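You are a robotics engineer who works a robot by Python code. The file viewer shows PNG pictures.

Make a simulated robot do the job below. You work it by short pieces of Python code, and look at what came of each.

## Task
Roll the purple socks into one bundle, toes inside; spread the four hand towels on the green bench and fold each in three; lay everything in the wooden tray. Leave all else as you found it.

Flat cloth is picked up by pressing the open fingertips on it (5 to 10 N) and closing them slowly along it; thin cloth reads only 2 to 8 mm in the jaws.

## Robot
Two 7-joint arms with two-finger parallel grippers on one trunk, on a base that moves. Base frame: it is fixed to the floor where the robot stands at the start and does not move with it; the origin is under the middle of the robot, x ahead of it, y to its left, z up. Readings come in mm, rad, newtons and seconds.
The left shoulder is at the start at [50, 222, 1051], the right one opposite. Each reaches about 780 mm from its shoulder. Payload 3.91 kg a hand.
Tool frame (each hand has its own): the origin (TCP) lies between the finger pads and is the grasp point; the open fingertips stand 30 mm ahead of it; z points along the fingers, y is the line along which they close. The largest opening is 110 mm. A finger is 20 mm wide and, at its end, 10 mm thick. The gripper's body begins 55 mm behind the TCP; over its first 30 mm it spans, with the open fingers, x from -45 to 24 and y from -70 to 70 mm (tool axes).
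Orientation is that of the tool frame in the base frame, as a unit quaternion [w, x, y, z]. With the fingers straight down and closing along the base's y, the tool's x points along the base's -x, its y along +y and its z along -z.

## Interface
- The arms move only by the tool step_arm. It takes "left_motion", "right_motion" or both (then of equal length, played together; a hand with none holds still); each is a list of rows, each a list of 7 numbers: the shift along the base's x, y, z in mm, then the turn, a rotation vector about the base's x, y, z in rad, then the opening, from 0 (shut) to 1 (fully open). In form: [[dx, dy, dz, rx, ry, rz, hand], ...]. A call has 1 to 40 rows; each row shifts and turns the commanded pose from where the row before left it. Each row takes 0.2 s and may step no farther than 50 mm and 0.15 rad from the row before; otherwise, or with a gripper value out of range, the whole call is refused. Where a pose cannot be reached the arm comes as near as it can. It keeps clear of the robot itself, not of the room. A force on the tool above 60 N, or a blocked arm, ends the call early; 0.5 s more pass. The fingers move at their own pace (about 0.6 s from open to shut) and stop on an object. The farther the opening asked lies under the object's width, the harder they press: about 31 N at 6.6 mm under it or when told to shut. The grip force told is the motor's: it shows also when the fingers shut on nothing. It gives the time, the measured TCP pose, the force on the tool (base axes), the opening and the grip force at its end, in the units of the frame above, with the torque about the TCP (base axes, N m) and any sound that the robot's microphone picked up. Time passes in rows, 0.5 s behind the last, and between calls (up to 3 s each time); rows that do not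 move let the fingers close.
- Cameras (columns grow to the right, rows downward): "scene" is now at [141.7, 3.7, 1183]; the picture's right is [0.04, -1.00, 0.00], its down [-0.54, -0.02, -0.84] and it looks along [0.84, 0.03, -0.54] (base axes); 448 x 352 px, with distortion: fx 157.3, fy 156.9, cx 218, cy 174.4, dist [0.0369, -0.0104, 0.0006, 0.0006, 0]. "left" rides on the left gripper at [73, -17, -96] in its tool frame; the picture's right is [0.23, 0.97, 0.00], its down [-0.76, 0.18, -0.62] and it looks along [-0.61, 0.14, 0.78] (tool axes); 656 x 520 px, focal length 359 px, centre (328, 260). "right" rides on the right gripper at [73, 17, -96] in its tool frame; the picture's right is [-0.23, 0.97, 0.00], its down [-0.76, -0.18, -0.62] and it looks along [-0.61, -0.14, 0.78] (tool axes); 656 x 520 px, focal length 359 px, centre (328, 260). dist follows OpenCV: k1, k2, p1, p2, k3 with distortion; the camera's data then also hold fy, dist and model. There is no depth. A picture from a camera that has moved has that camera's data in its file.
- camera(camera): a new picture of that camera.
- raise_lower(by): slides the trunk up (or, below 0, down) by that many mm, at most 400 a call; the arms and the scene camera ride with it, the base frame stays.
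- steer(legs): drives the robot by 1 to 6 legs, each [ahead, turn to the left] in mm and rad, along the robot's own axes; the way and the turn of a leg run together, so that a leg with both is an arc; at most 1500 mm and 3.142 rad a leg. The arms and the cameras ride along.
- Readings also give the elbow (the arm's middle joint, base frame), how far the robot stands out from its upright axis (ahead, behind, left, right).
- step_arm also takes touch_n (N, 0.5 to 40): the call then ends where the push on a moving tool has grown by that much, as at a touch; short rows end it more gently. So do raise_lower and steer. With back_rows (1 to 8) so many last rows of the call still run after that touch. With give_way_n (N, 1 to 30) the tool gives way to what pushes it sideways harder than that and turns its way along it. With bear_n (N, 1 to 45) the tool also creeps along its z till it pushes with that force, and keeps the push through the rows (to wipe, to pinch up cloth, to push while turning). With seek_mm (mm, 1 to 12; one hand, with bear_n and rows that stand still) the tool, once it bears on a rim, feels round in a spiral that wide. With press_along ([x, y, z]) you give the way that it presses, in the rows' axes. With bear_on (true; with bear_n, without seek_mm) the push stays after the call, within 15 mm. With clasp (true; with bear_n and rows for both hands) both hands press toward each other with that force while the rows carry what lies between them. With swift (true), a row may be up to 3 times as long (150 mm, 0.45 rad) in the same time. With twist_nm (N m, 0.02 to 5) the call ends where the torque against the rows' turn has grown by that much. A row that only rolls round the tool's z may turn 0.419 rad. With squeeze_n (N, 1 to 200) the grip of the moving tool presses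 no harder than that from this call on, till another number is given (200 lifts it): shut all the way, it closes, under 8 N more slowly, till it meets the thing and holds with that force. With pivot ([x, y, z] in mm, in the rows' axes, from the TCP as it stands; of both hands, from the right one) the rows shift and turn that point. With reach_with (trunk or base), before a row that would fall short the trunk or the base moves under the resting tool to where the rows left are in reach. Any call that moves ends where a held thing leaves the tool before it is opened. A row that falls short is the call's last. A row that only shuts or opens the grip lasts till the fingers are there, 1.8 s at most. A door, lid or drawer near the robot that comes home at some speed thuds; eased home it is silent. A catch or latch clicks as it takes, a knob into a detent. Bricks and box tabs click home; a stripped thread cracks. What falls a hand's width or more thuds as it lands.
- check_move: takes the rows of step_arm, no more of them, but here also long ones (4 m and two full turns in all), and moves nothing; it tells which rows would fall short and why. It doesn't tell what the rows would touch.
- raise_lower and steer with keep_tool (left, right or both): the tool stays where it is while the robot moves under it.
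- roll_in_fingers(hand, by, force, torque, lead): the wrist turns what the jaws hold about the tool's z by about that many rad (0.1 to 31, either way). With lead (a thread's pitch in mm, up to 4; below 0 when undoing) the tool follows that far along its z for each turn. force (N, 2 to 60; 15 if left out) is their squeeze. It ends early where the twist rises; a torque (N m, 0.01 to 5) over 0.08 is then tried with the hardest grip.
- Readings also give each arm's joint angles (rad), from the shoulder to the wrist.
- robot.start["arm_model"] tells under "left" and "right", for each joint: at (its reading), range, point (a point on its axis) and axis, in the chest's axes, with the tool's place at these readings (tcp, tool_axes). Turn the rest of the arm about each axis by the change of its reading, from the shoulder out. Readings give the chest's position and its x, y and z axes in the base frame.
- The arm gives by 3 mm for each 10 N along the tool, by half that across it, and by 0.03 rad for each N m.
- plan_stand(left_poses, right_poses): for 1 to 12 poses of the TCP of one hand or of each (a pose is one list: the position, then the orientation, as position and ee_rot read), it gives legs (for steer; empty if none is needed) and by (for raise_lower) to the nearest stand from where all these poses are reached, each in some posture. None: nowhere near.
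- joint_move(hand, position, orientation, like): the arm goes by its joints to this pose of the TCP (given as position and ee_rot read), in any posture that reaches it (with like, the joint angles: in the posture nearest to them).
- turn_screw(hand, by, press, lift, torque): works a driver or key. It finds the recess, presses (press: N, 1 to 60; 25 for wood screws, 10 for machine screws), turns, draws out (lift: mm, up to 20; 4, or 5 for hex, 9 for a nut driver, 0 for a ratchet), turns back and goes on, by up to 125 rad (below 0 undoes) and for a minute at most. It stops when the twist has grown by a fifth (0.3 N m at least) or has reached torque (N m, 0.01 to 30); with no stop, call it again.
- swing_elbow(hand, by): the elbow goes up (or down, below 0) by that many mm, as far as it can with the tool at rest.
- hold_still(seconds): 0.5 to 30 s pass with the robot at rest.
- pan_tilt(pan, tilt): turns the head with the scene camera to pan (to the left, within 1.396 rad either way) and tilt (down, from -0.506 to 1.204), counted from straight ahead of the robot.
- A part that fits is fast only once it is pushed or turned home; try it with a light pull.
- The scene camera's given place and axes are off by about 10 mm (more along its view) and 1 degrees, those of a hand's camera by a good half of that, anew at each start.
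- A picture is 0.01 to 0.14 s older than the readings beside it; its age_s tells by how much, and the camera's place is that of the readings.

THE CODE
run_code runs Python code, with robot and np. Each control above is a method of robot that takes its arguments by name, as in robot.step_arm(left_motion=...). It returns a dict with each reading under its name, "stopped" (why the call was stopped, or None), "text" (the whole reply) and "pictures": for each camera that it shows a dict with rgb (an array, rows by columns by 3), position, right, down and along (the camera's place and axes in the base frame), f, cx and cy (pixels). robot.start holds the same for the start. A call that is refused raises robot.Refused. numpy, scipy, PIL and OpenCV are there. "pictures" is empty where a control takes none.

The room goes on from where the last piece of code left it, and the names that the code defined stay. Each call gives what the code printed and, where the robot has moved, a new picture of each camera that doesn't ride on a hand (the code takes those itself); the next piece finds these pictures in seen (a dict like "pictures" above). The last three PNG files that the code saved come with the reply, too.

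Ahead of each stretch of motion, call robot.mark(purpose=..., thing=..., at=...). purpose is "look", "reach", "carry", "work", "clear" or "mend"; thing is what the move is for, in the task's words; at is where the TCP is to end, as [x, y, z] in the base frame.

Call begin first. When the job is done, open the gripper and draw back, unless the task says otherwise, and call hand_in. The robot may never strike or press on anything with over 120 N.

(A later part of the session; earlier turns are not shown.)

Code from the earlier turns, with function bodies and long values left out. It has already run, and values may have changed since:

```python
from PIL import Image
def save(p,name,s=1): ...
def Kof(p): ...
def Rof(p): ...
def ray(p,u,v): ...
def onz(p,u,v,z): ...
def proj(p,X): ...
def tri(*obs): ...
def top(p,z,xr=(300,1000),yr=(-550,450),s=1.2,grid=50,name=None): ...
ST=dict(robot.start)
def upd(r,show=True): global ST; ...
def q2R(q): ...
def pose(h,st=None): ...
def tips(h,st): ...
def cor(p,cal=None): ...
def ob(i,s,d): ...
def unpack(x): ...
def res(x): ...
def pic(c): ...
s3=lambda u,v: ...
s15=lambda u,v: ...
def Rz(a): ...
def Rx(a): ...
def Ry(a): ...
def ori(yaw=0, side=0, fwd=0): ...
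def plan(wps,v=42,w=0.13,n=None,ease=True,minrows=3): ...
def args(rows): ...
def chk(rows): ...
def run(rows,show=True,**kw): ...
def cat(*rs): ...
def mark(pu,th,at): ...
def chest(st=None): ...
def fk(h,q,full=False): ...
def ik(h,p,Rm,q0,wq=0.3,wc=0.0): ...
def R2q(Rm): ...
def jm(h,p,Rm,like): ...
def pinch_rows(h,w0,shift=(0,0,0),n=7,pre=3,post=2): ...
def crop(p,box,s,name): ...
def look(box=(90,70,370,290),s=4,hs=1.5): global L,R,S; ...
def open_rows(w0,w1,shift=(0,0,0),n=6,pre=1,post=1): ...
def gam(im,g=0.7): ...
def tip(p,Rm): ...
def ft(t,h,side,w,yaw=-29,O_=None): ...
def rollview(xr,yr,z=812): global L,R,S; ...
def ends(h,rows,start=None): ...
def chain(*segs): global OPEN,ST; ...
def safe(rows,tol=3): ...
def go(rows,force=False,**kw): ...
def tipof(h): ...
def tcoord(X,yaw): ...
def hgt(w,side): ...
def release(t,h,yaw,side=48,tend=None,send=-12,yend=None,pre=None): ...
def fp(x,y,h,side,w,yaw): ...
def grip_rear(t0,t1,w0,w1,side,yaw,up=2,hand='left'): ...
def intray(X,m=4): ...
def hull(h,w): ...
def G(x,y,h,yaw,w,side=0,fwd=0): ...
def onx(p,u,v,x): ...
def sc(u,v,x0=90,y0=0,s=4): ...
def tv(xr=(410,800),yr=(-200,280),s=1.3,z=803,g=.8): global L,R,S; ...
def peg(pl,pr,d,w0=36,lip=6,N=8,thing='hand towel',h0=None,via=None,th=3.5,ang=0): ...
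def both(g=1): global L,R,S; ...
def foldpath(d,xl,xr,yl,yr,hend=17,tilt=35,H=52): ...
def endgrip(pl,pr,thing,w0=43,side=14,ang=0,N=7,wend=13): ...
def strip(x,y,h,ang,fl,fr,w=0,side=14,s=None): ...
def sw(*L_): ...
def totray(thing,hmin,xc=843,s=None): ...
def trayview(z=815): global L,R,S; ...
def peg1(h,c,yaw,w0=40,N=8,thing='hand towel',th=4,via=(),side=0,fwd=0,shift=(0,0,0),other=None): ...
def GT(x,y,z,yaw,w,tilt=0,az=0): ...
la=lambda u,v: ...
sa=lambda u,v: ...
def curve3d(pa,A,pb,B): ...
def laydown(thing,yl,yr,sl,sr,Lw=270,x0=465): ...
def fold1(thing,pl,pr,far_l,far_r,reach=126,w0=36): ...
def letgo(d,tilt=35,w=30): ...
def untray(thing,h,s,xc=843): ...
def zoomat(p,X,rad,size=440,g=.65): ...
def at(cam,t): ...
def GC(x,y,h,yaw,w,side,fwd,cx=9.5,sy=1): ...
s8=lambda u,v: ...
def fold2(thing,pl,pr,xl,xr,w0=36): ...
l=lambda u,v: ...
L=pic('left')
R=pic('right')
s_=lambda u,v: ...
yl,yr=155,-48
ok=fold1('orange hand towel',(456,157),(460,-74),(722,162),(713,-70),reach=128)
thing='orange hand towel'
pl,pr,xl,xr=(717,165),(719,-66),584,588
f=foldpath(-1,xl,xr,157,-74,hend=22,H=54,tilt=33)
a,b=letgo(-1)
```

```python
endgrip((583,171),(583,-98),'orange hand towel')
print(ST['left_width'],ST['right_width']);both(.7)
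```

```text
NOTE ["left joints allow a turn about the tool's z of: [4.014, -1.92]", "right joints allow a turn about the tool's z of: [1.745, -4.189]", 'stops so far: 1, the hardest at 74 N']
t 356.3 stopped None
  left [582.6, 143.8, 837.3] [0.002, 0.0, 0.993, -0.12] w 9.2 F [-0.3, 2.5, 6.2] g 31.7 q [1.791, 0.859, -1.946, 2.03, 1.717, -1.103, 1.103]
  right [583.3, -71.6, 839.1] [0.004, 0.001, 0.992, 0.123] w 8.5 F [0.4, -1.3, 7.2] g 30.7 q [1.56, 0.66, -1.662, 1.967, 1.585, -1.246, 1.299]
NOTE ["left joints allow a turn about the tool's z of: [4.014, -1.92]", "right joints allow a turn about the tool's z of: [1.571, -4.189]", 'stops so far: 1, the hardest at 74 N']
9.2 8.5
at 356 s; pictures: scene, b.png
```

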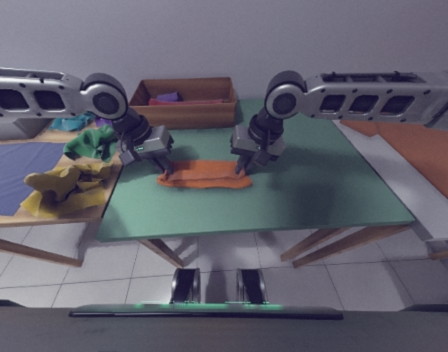

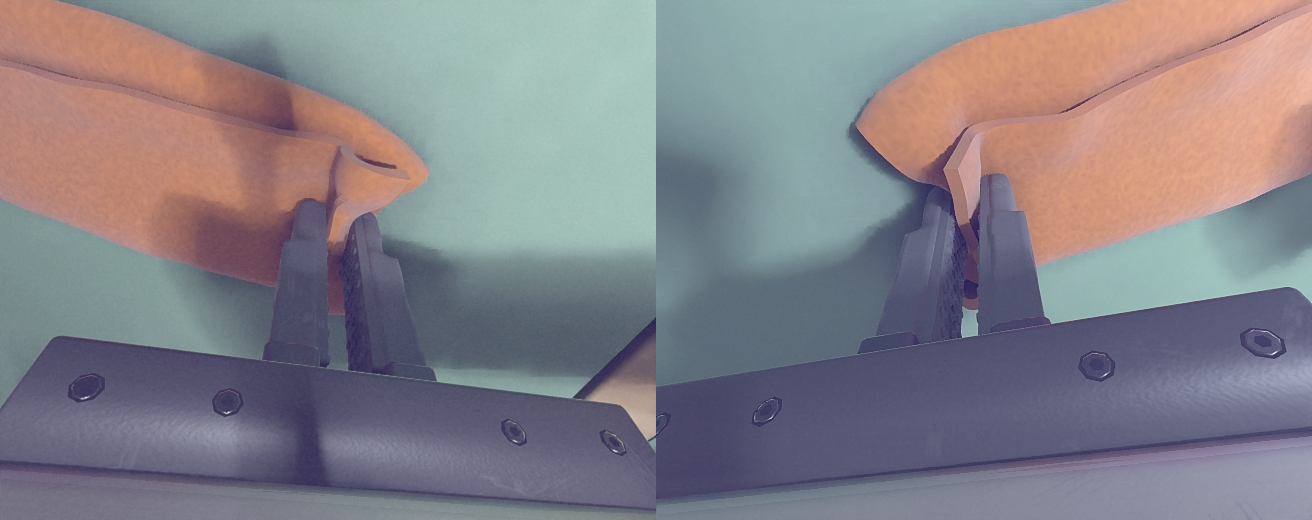

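```python
sp=np.linalg.norm(tipof('left')-tipof('right'));c=(tipof('left')+tipof('right'))/2
print(sp,c)
wp=sw(strip(c[0]+4,c[1]+2,55,0,0,0),strip(685,75,138,2,6,9,s=sp+4))
mark('carry','orange hand towel',wp['left'][-1][0]); go(plan(wp,v=28))
both(.7)
```

```text
200.93730520401027 [583.13238006  36.19007262 809.08663356]
t 358.5 stopped None
  left [678.8, 185.0, 965.4] [0.052, -0.02, 0.991, -0.123] w 9.0 F [-0.4, 0.3, 0.1] g 30.4 q [1.96, 0.82, -1.803, 1.653, 1.929, -1.354, 0.84]
  right [683.6, -34.5, 963.4] [0.071, -0.008, 0.99, 0.121] w 8.5 F [1.3, -0.8, -0.4] g 30.7 q [1.756, 0.428, -1.527, 1.536, 1.716, -1.415, 1.107]
NOTE ["left joints allow a turn about the tool's z of: [3.84, -2.443]", "right joints allow a turn about the tool's z of: [1.92, -4.014]", 'stops so far: 1, the hardest at 74 N']
at 359 s; pictures: scene, b.png
```

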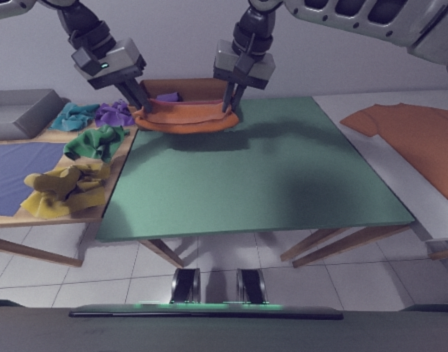

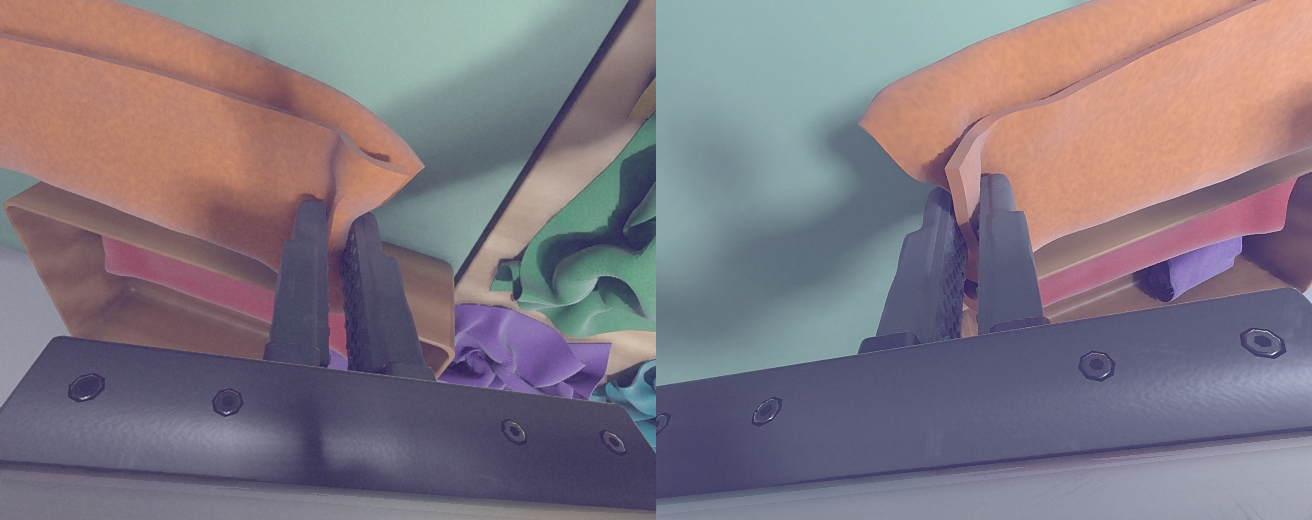

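```python
hh,ss=totray('orange hand towel',68,xc=845,s=sp+9);print(hh,ss)
both(.7)
```

```text
t 361.2 stopped None
  left [833.2, 224.3, 897.3] [0.087, -0.037, 0.993, -0.069] w 8.7 F [0.0, -0.4, 1.0] g 31.0 q [1.717, 0.415, -1.831, 0.763, 1.878, -1.318, 0.393]
  right [843.2, 7.2, 896.6] [0.144, -0.019, 0.987, 0.074] w 8.5 F [0.7, 0.9, 0.8] g 31.1 q [1.604, -0.19, -1.524, 0.333, 1.536, -1.288, 0.483]
NOTE ["left joints allow a turn about the tool's z of: [3.316, -2.618]", "right joints allow a turn about the tool's z of: [2.443, -3.491]", 'stops so far: 1, the hardest at 74 N']
68 209.93730520401027
at 361 s; pictures: scene, b.png
```

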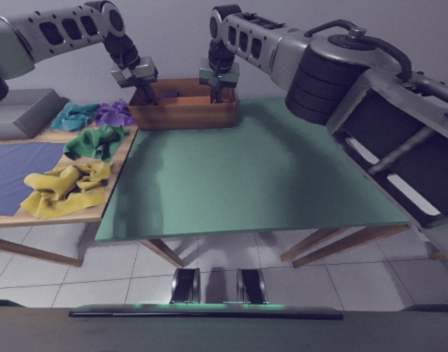

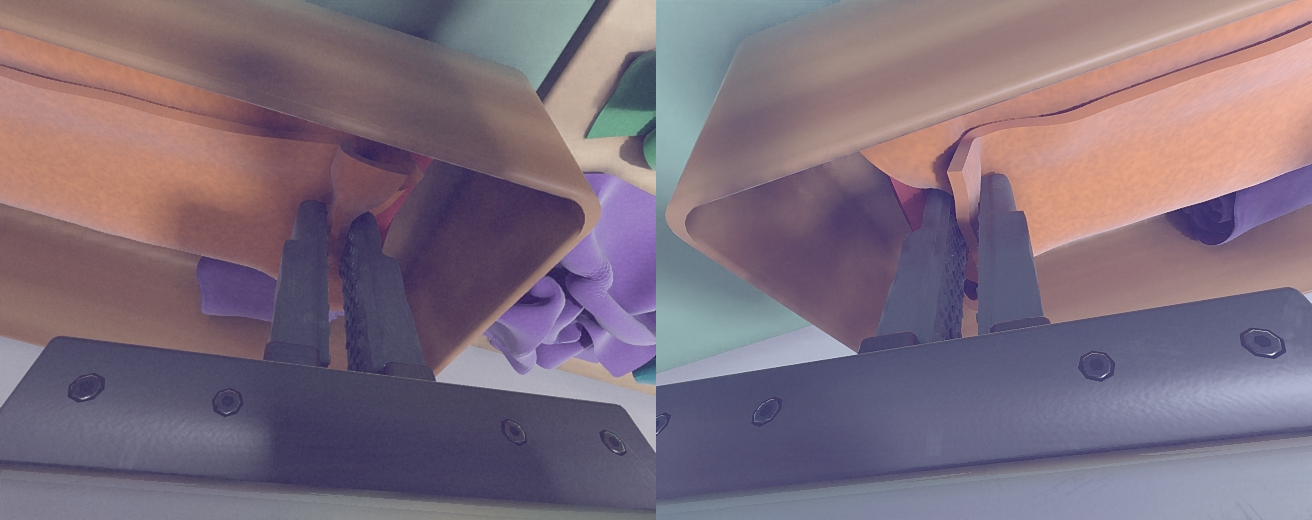

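```python
a=np.array(Image.fromarray(gam(L['rgb'],.6)).crop((270,90,470,300)).resize((800,840),Image.BICUBIC))
b=np.array(Image.fromarray(gam(R['rgb'],.6)).crop((180,90,380,300)).resize((800,840),Image.BICUBIC))
Image.fromarray(np.hstack([a,b])).save('a.png')
```

```text
at 361 s; pictures: a.png
```

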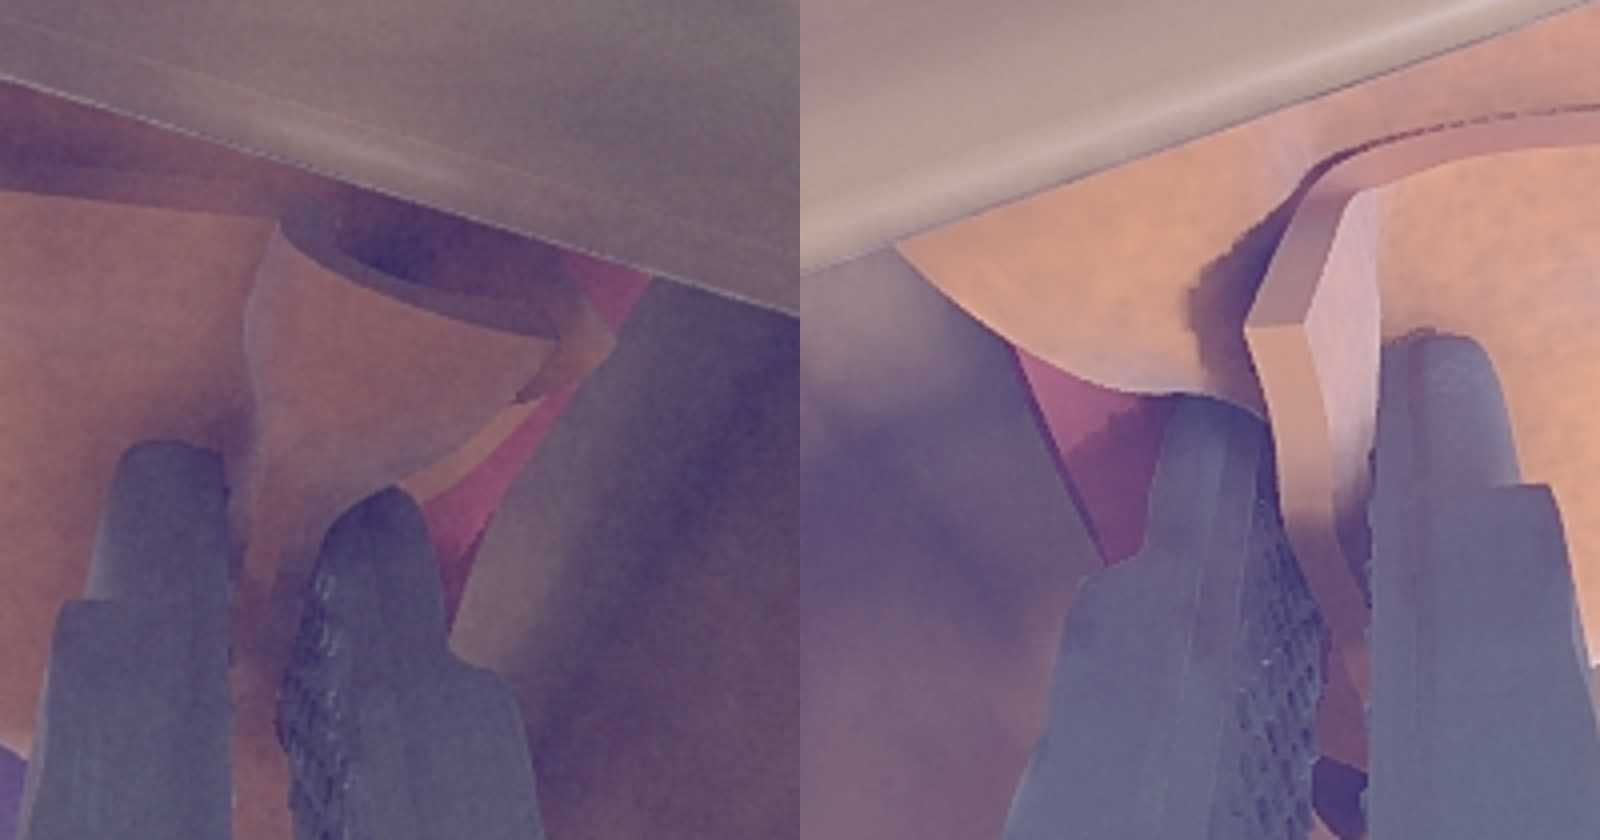

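```python
untray('orange hand towel',hh,ss,xc=845); trayview(z=862)
```

```text
t 363.6 stopped None
  left [808.9, 236.2, 1015.0] [0.056, -0.031, 0.996, -0.065] w 41.9 F [0.1, 0.6, 0.4] g 0.0 q [1.916, 0.394, -1.808, 0.677, 1.939, -1.607, 0.346]
  right [819.4, -24.9, 1013.3] [0.138, -0.021, 0.987, 0.075] w 42.3 F [0.6, -1.0, 1.0] g 0.2 q [1.822, -0.002, -1.534, 0.611, 1.653, -1.482, 0.583]
NOTE ["left joints allow a turn about the tool's z of: [3.316, -2.618]", "right joints allow a turn about the tool's z of: [2.443, -3.491]", 'stops so far: 1, the hardest at 74 N']
at 364 s; pictures: scene, b.png, a.png
```

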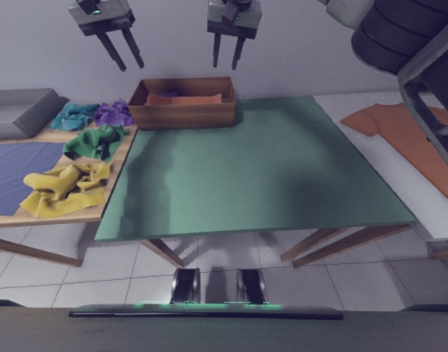

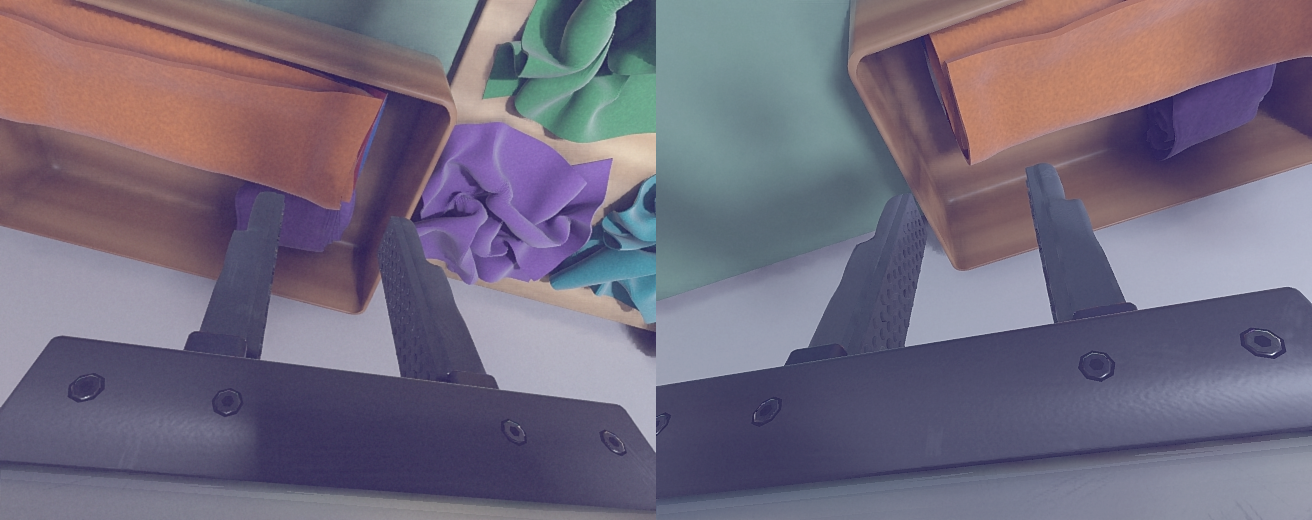

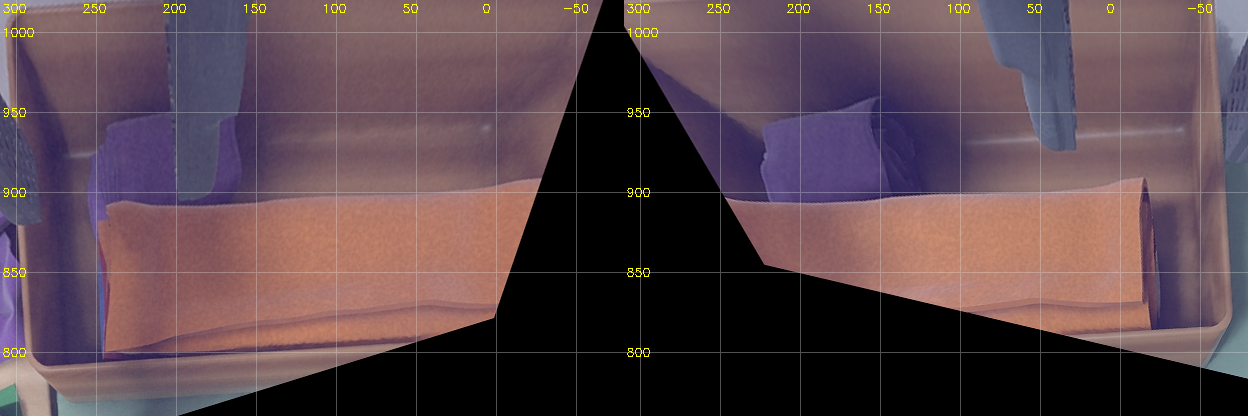

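```python
L=pic('left');R=pic('right');S=pic('scene')
a=np.array(Image.fromarray(gam(L['rgb'],.55)).crop((220,50,430,270)).resize((840,880),Image.BICUBIC))
b=np.array(Image.fromarray(gam(R['rgb'],.55)).crop((220,0,430,220)).resize((840,880),Image.BICUBIC))
Image.fromarray(np.hstack([a,b])).save('a.png')
Image.fromarray(gam(R['rgb'],.5)).crop((460,30,656,190)).resize((980,800),Image.BICUBIC).save('r.png')
Image.fromarray(gam(S['rgb'],.7)).crop((110,60,260,140)).resize((1200,640),Image.BICUBIC).save('s.png')
```

```text
at 364 s; pictures: a.png, r.png, s.png
```

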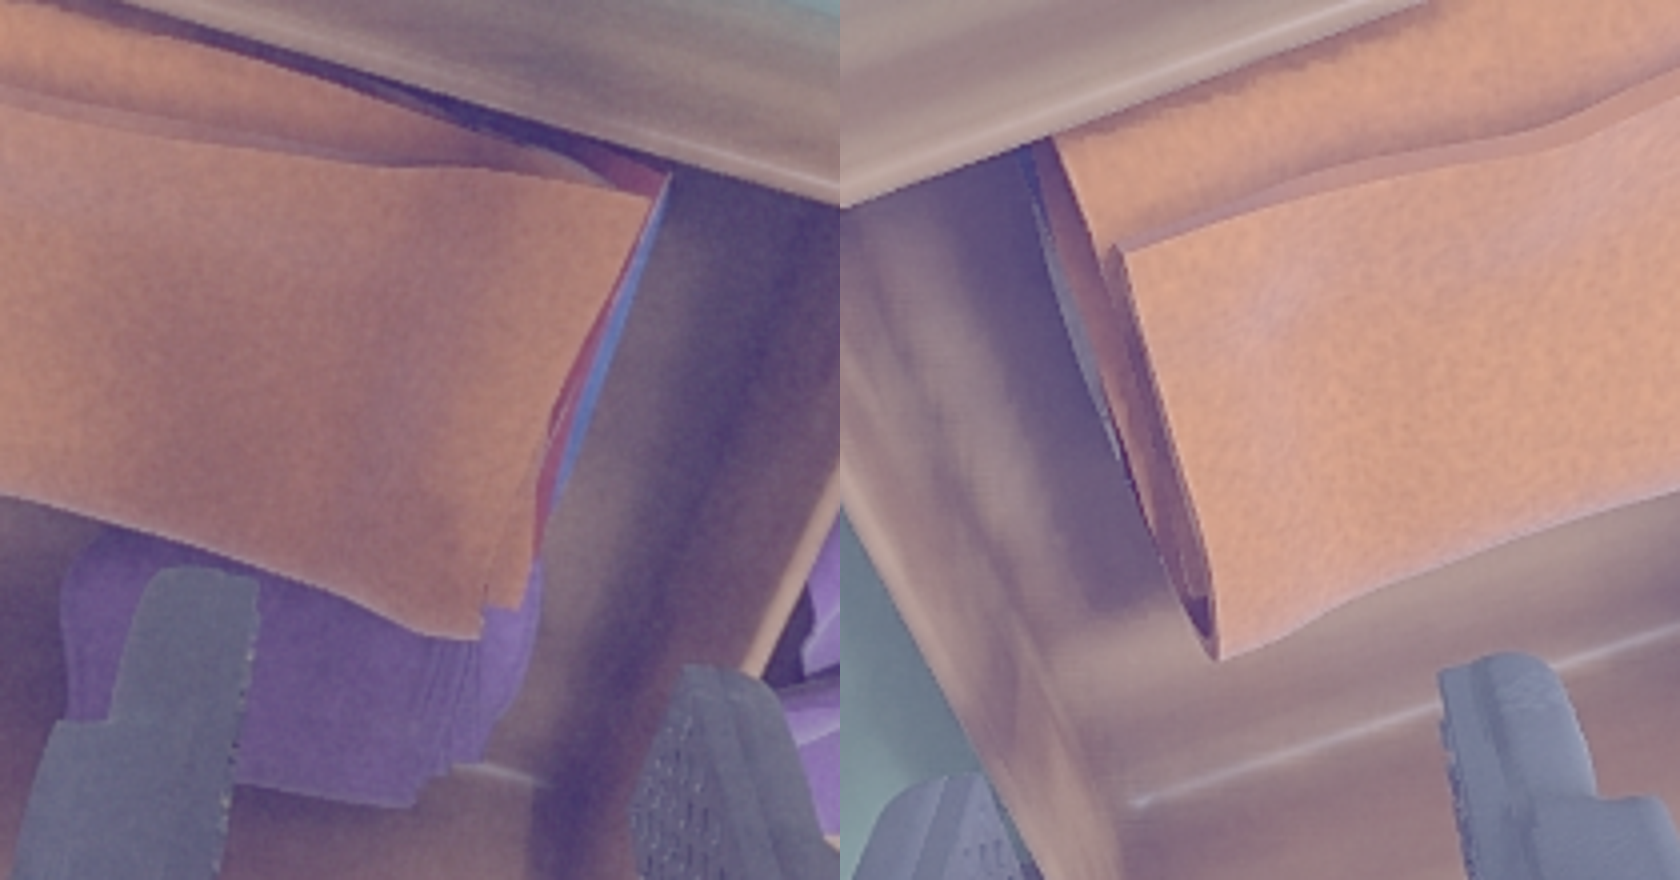

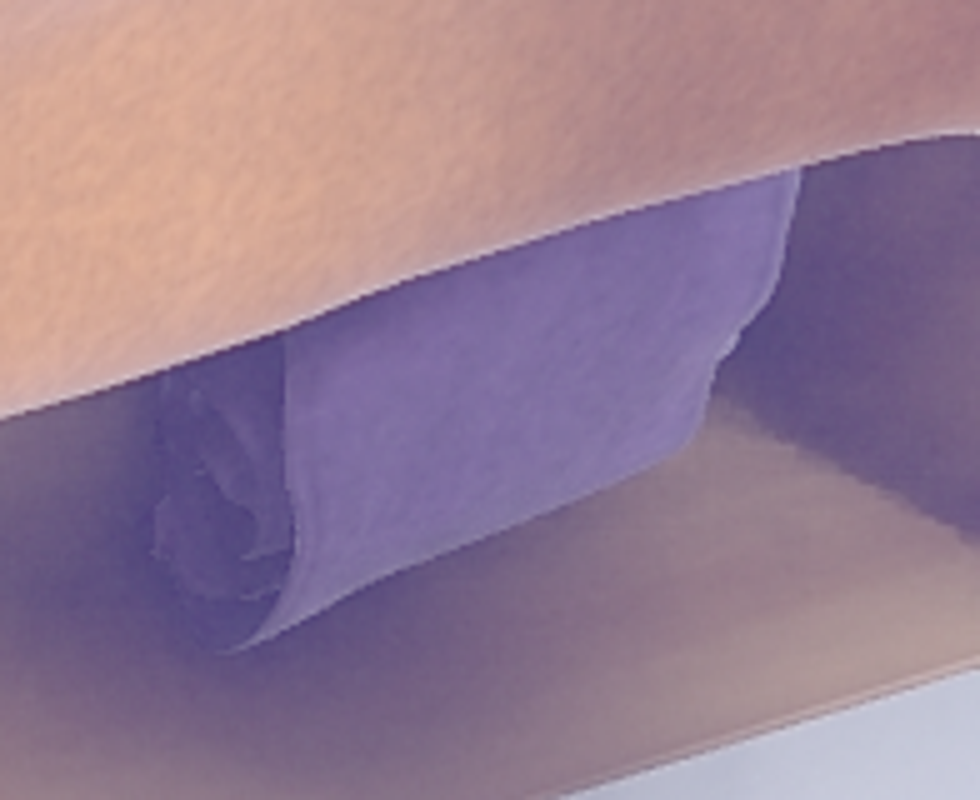

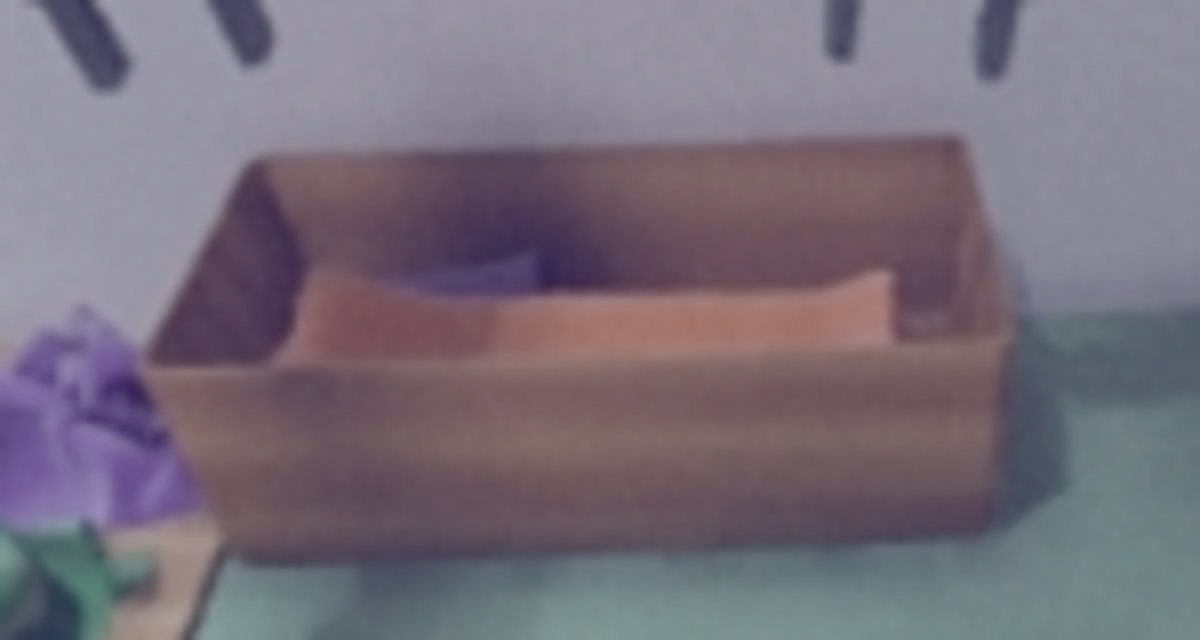

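```python
wp={'left':[G(660,235,215,0,110,-4,8)],'right':[G(660,-150,215,0,110,4,8)]}
mark('clear','wooden tray',wp['left'][-1][0]);go(plan(wp,v=36))
both(.75)
Image.fromarray(gam(robot.start['pictures']['scene']['rgb'],.8)).resize((896,704),Image.BICUBIC).save('s.png')
```

```text
t 365.7 stopped None
  left [656.0, 236.6, 1043.8] [0.069, -0.005, 0.997, -0.037] w 109.9 F [-0.1, 0.6, -0.1] g 0.1 q [2.157, 0.866, -1.789, 1.649, 1.918, -1.625, 0.789]
  right [655.8, -152.2, 1045.3] [0.07, 0.003, 0.997, 0.03] w 109.9 F [0.1, -0.1, 1.5] g 0.0 q [1.953, 0.658, -1.501, 1.628, 1.812, -1.723, 1.012]
NOTE ["left joints allow a turn about the tool's z of: [3.84, -2.269]", "right joints allow a turn about the tool's z of: [2.094, -4.014]", 'stops so far: 1, the hardest at 74 N']
at 366 s; pictures: scene, b.png, s.png
```

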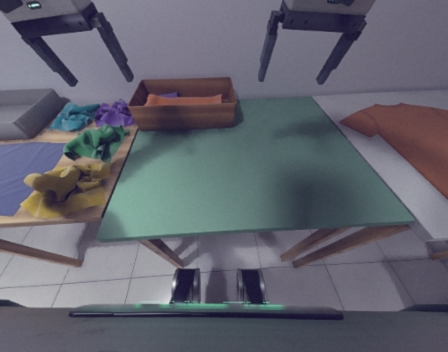

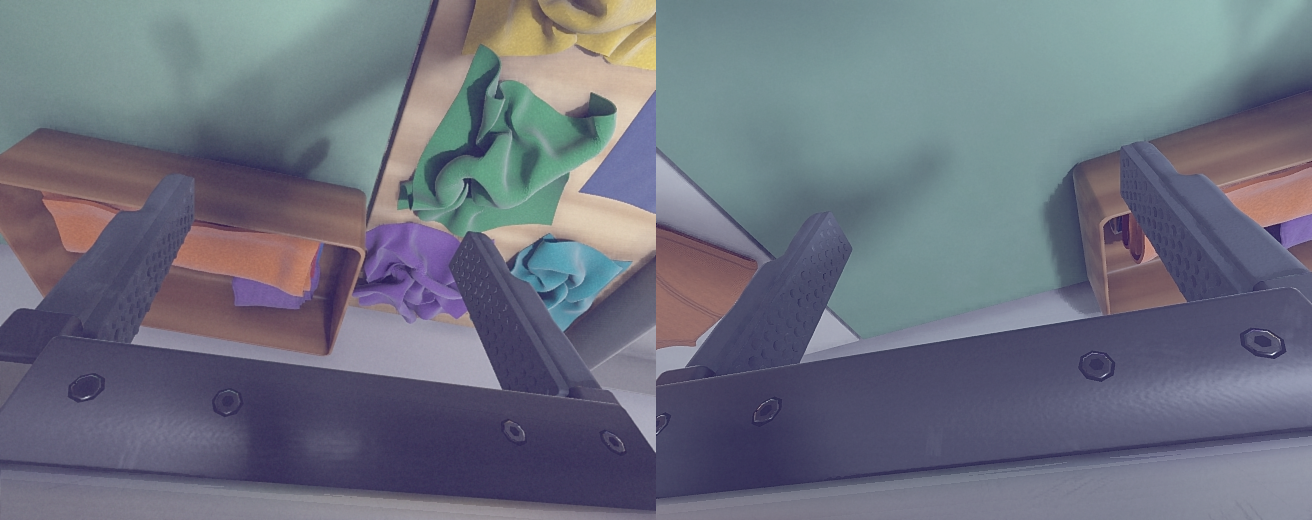

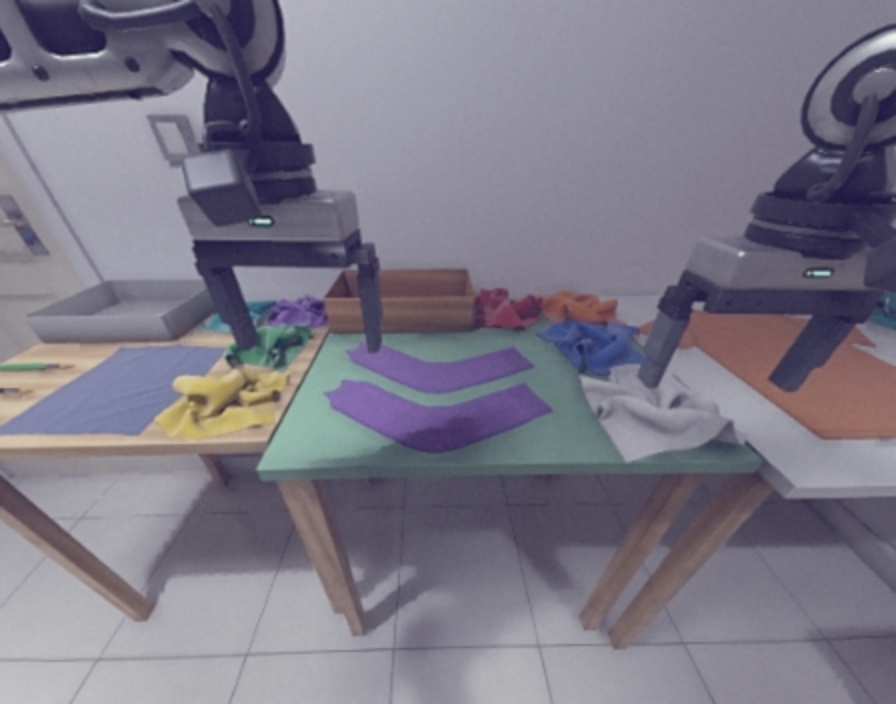

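Request:
hand_in()

```text
Handed in.
```

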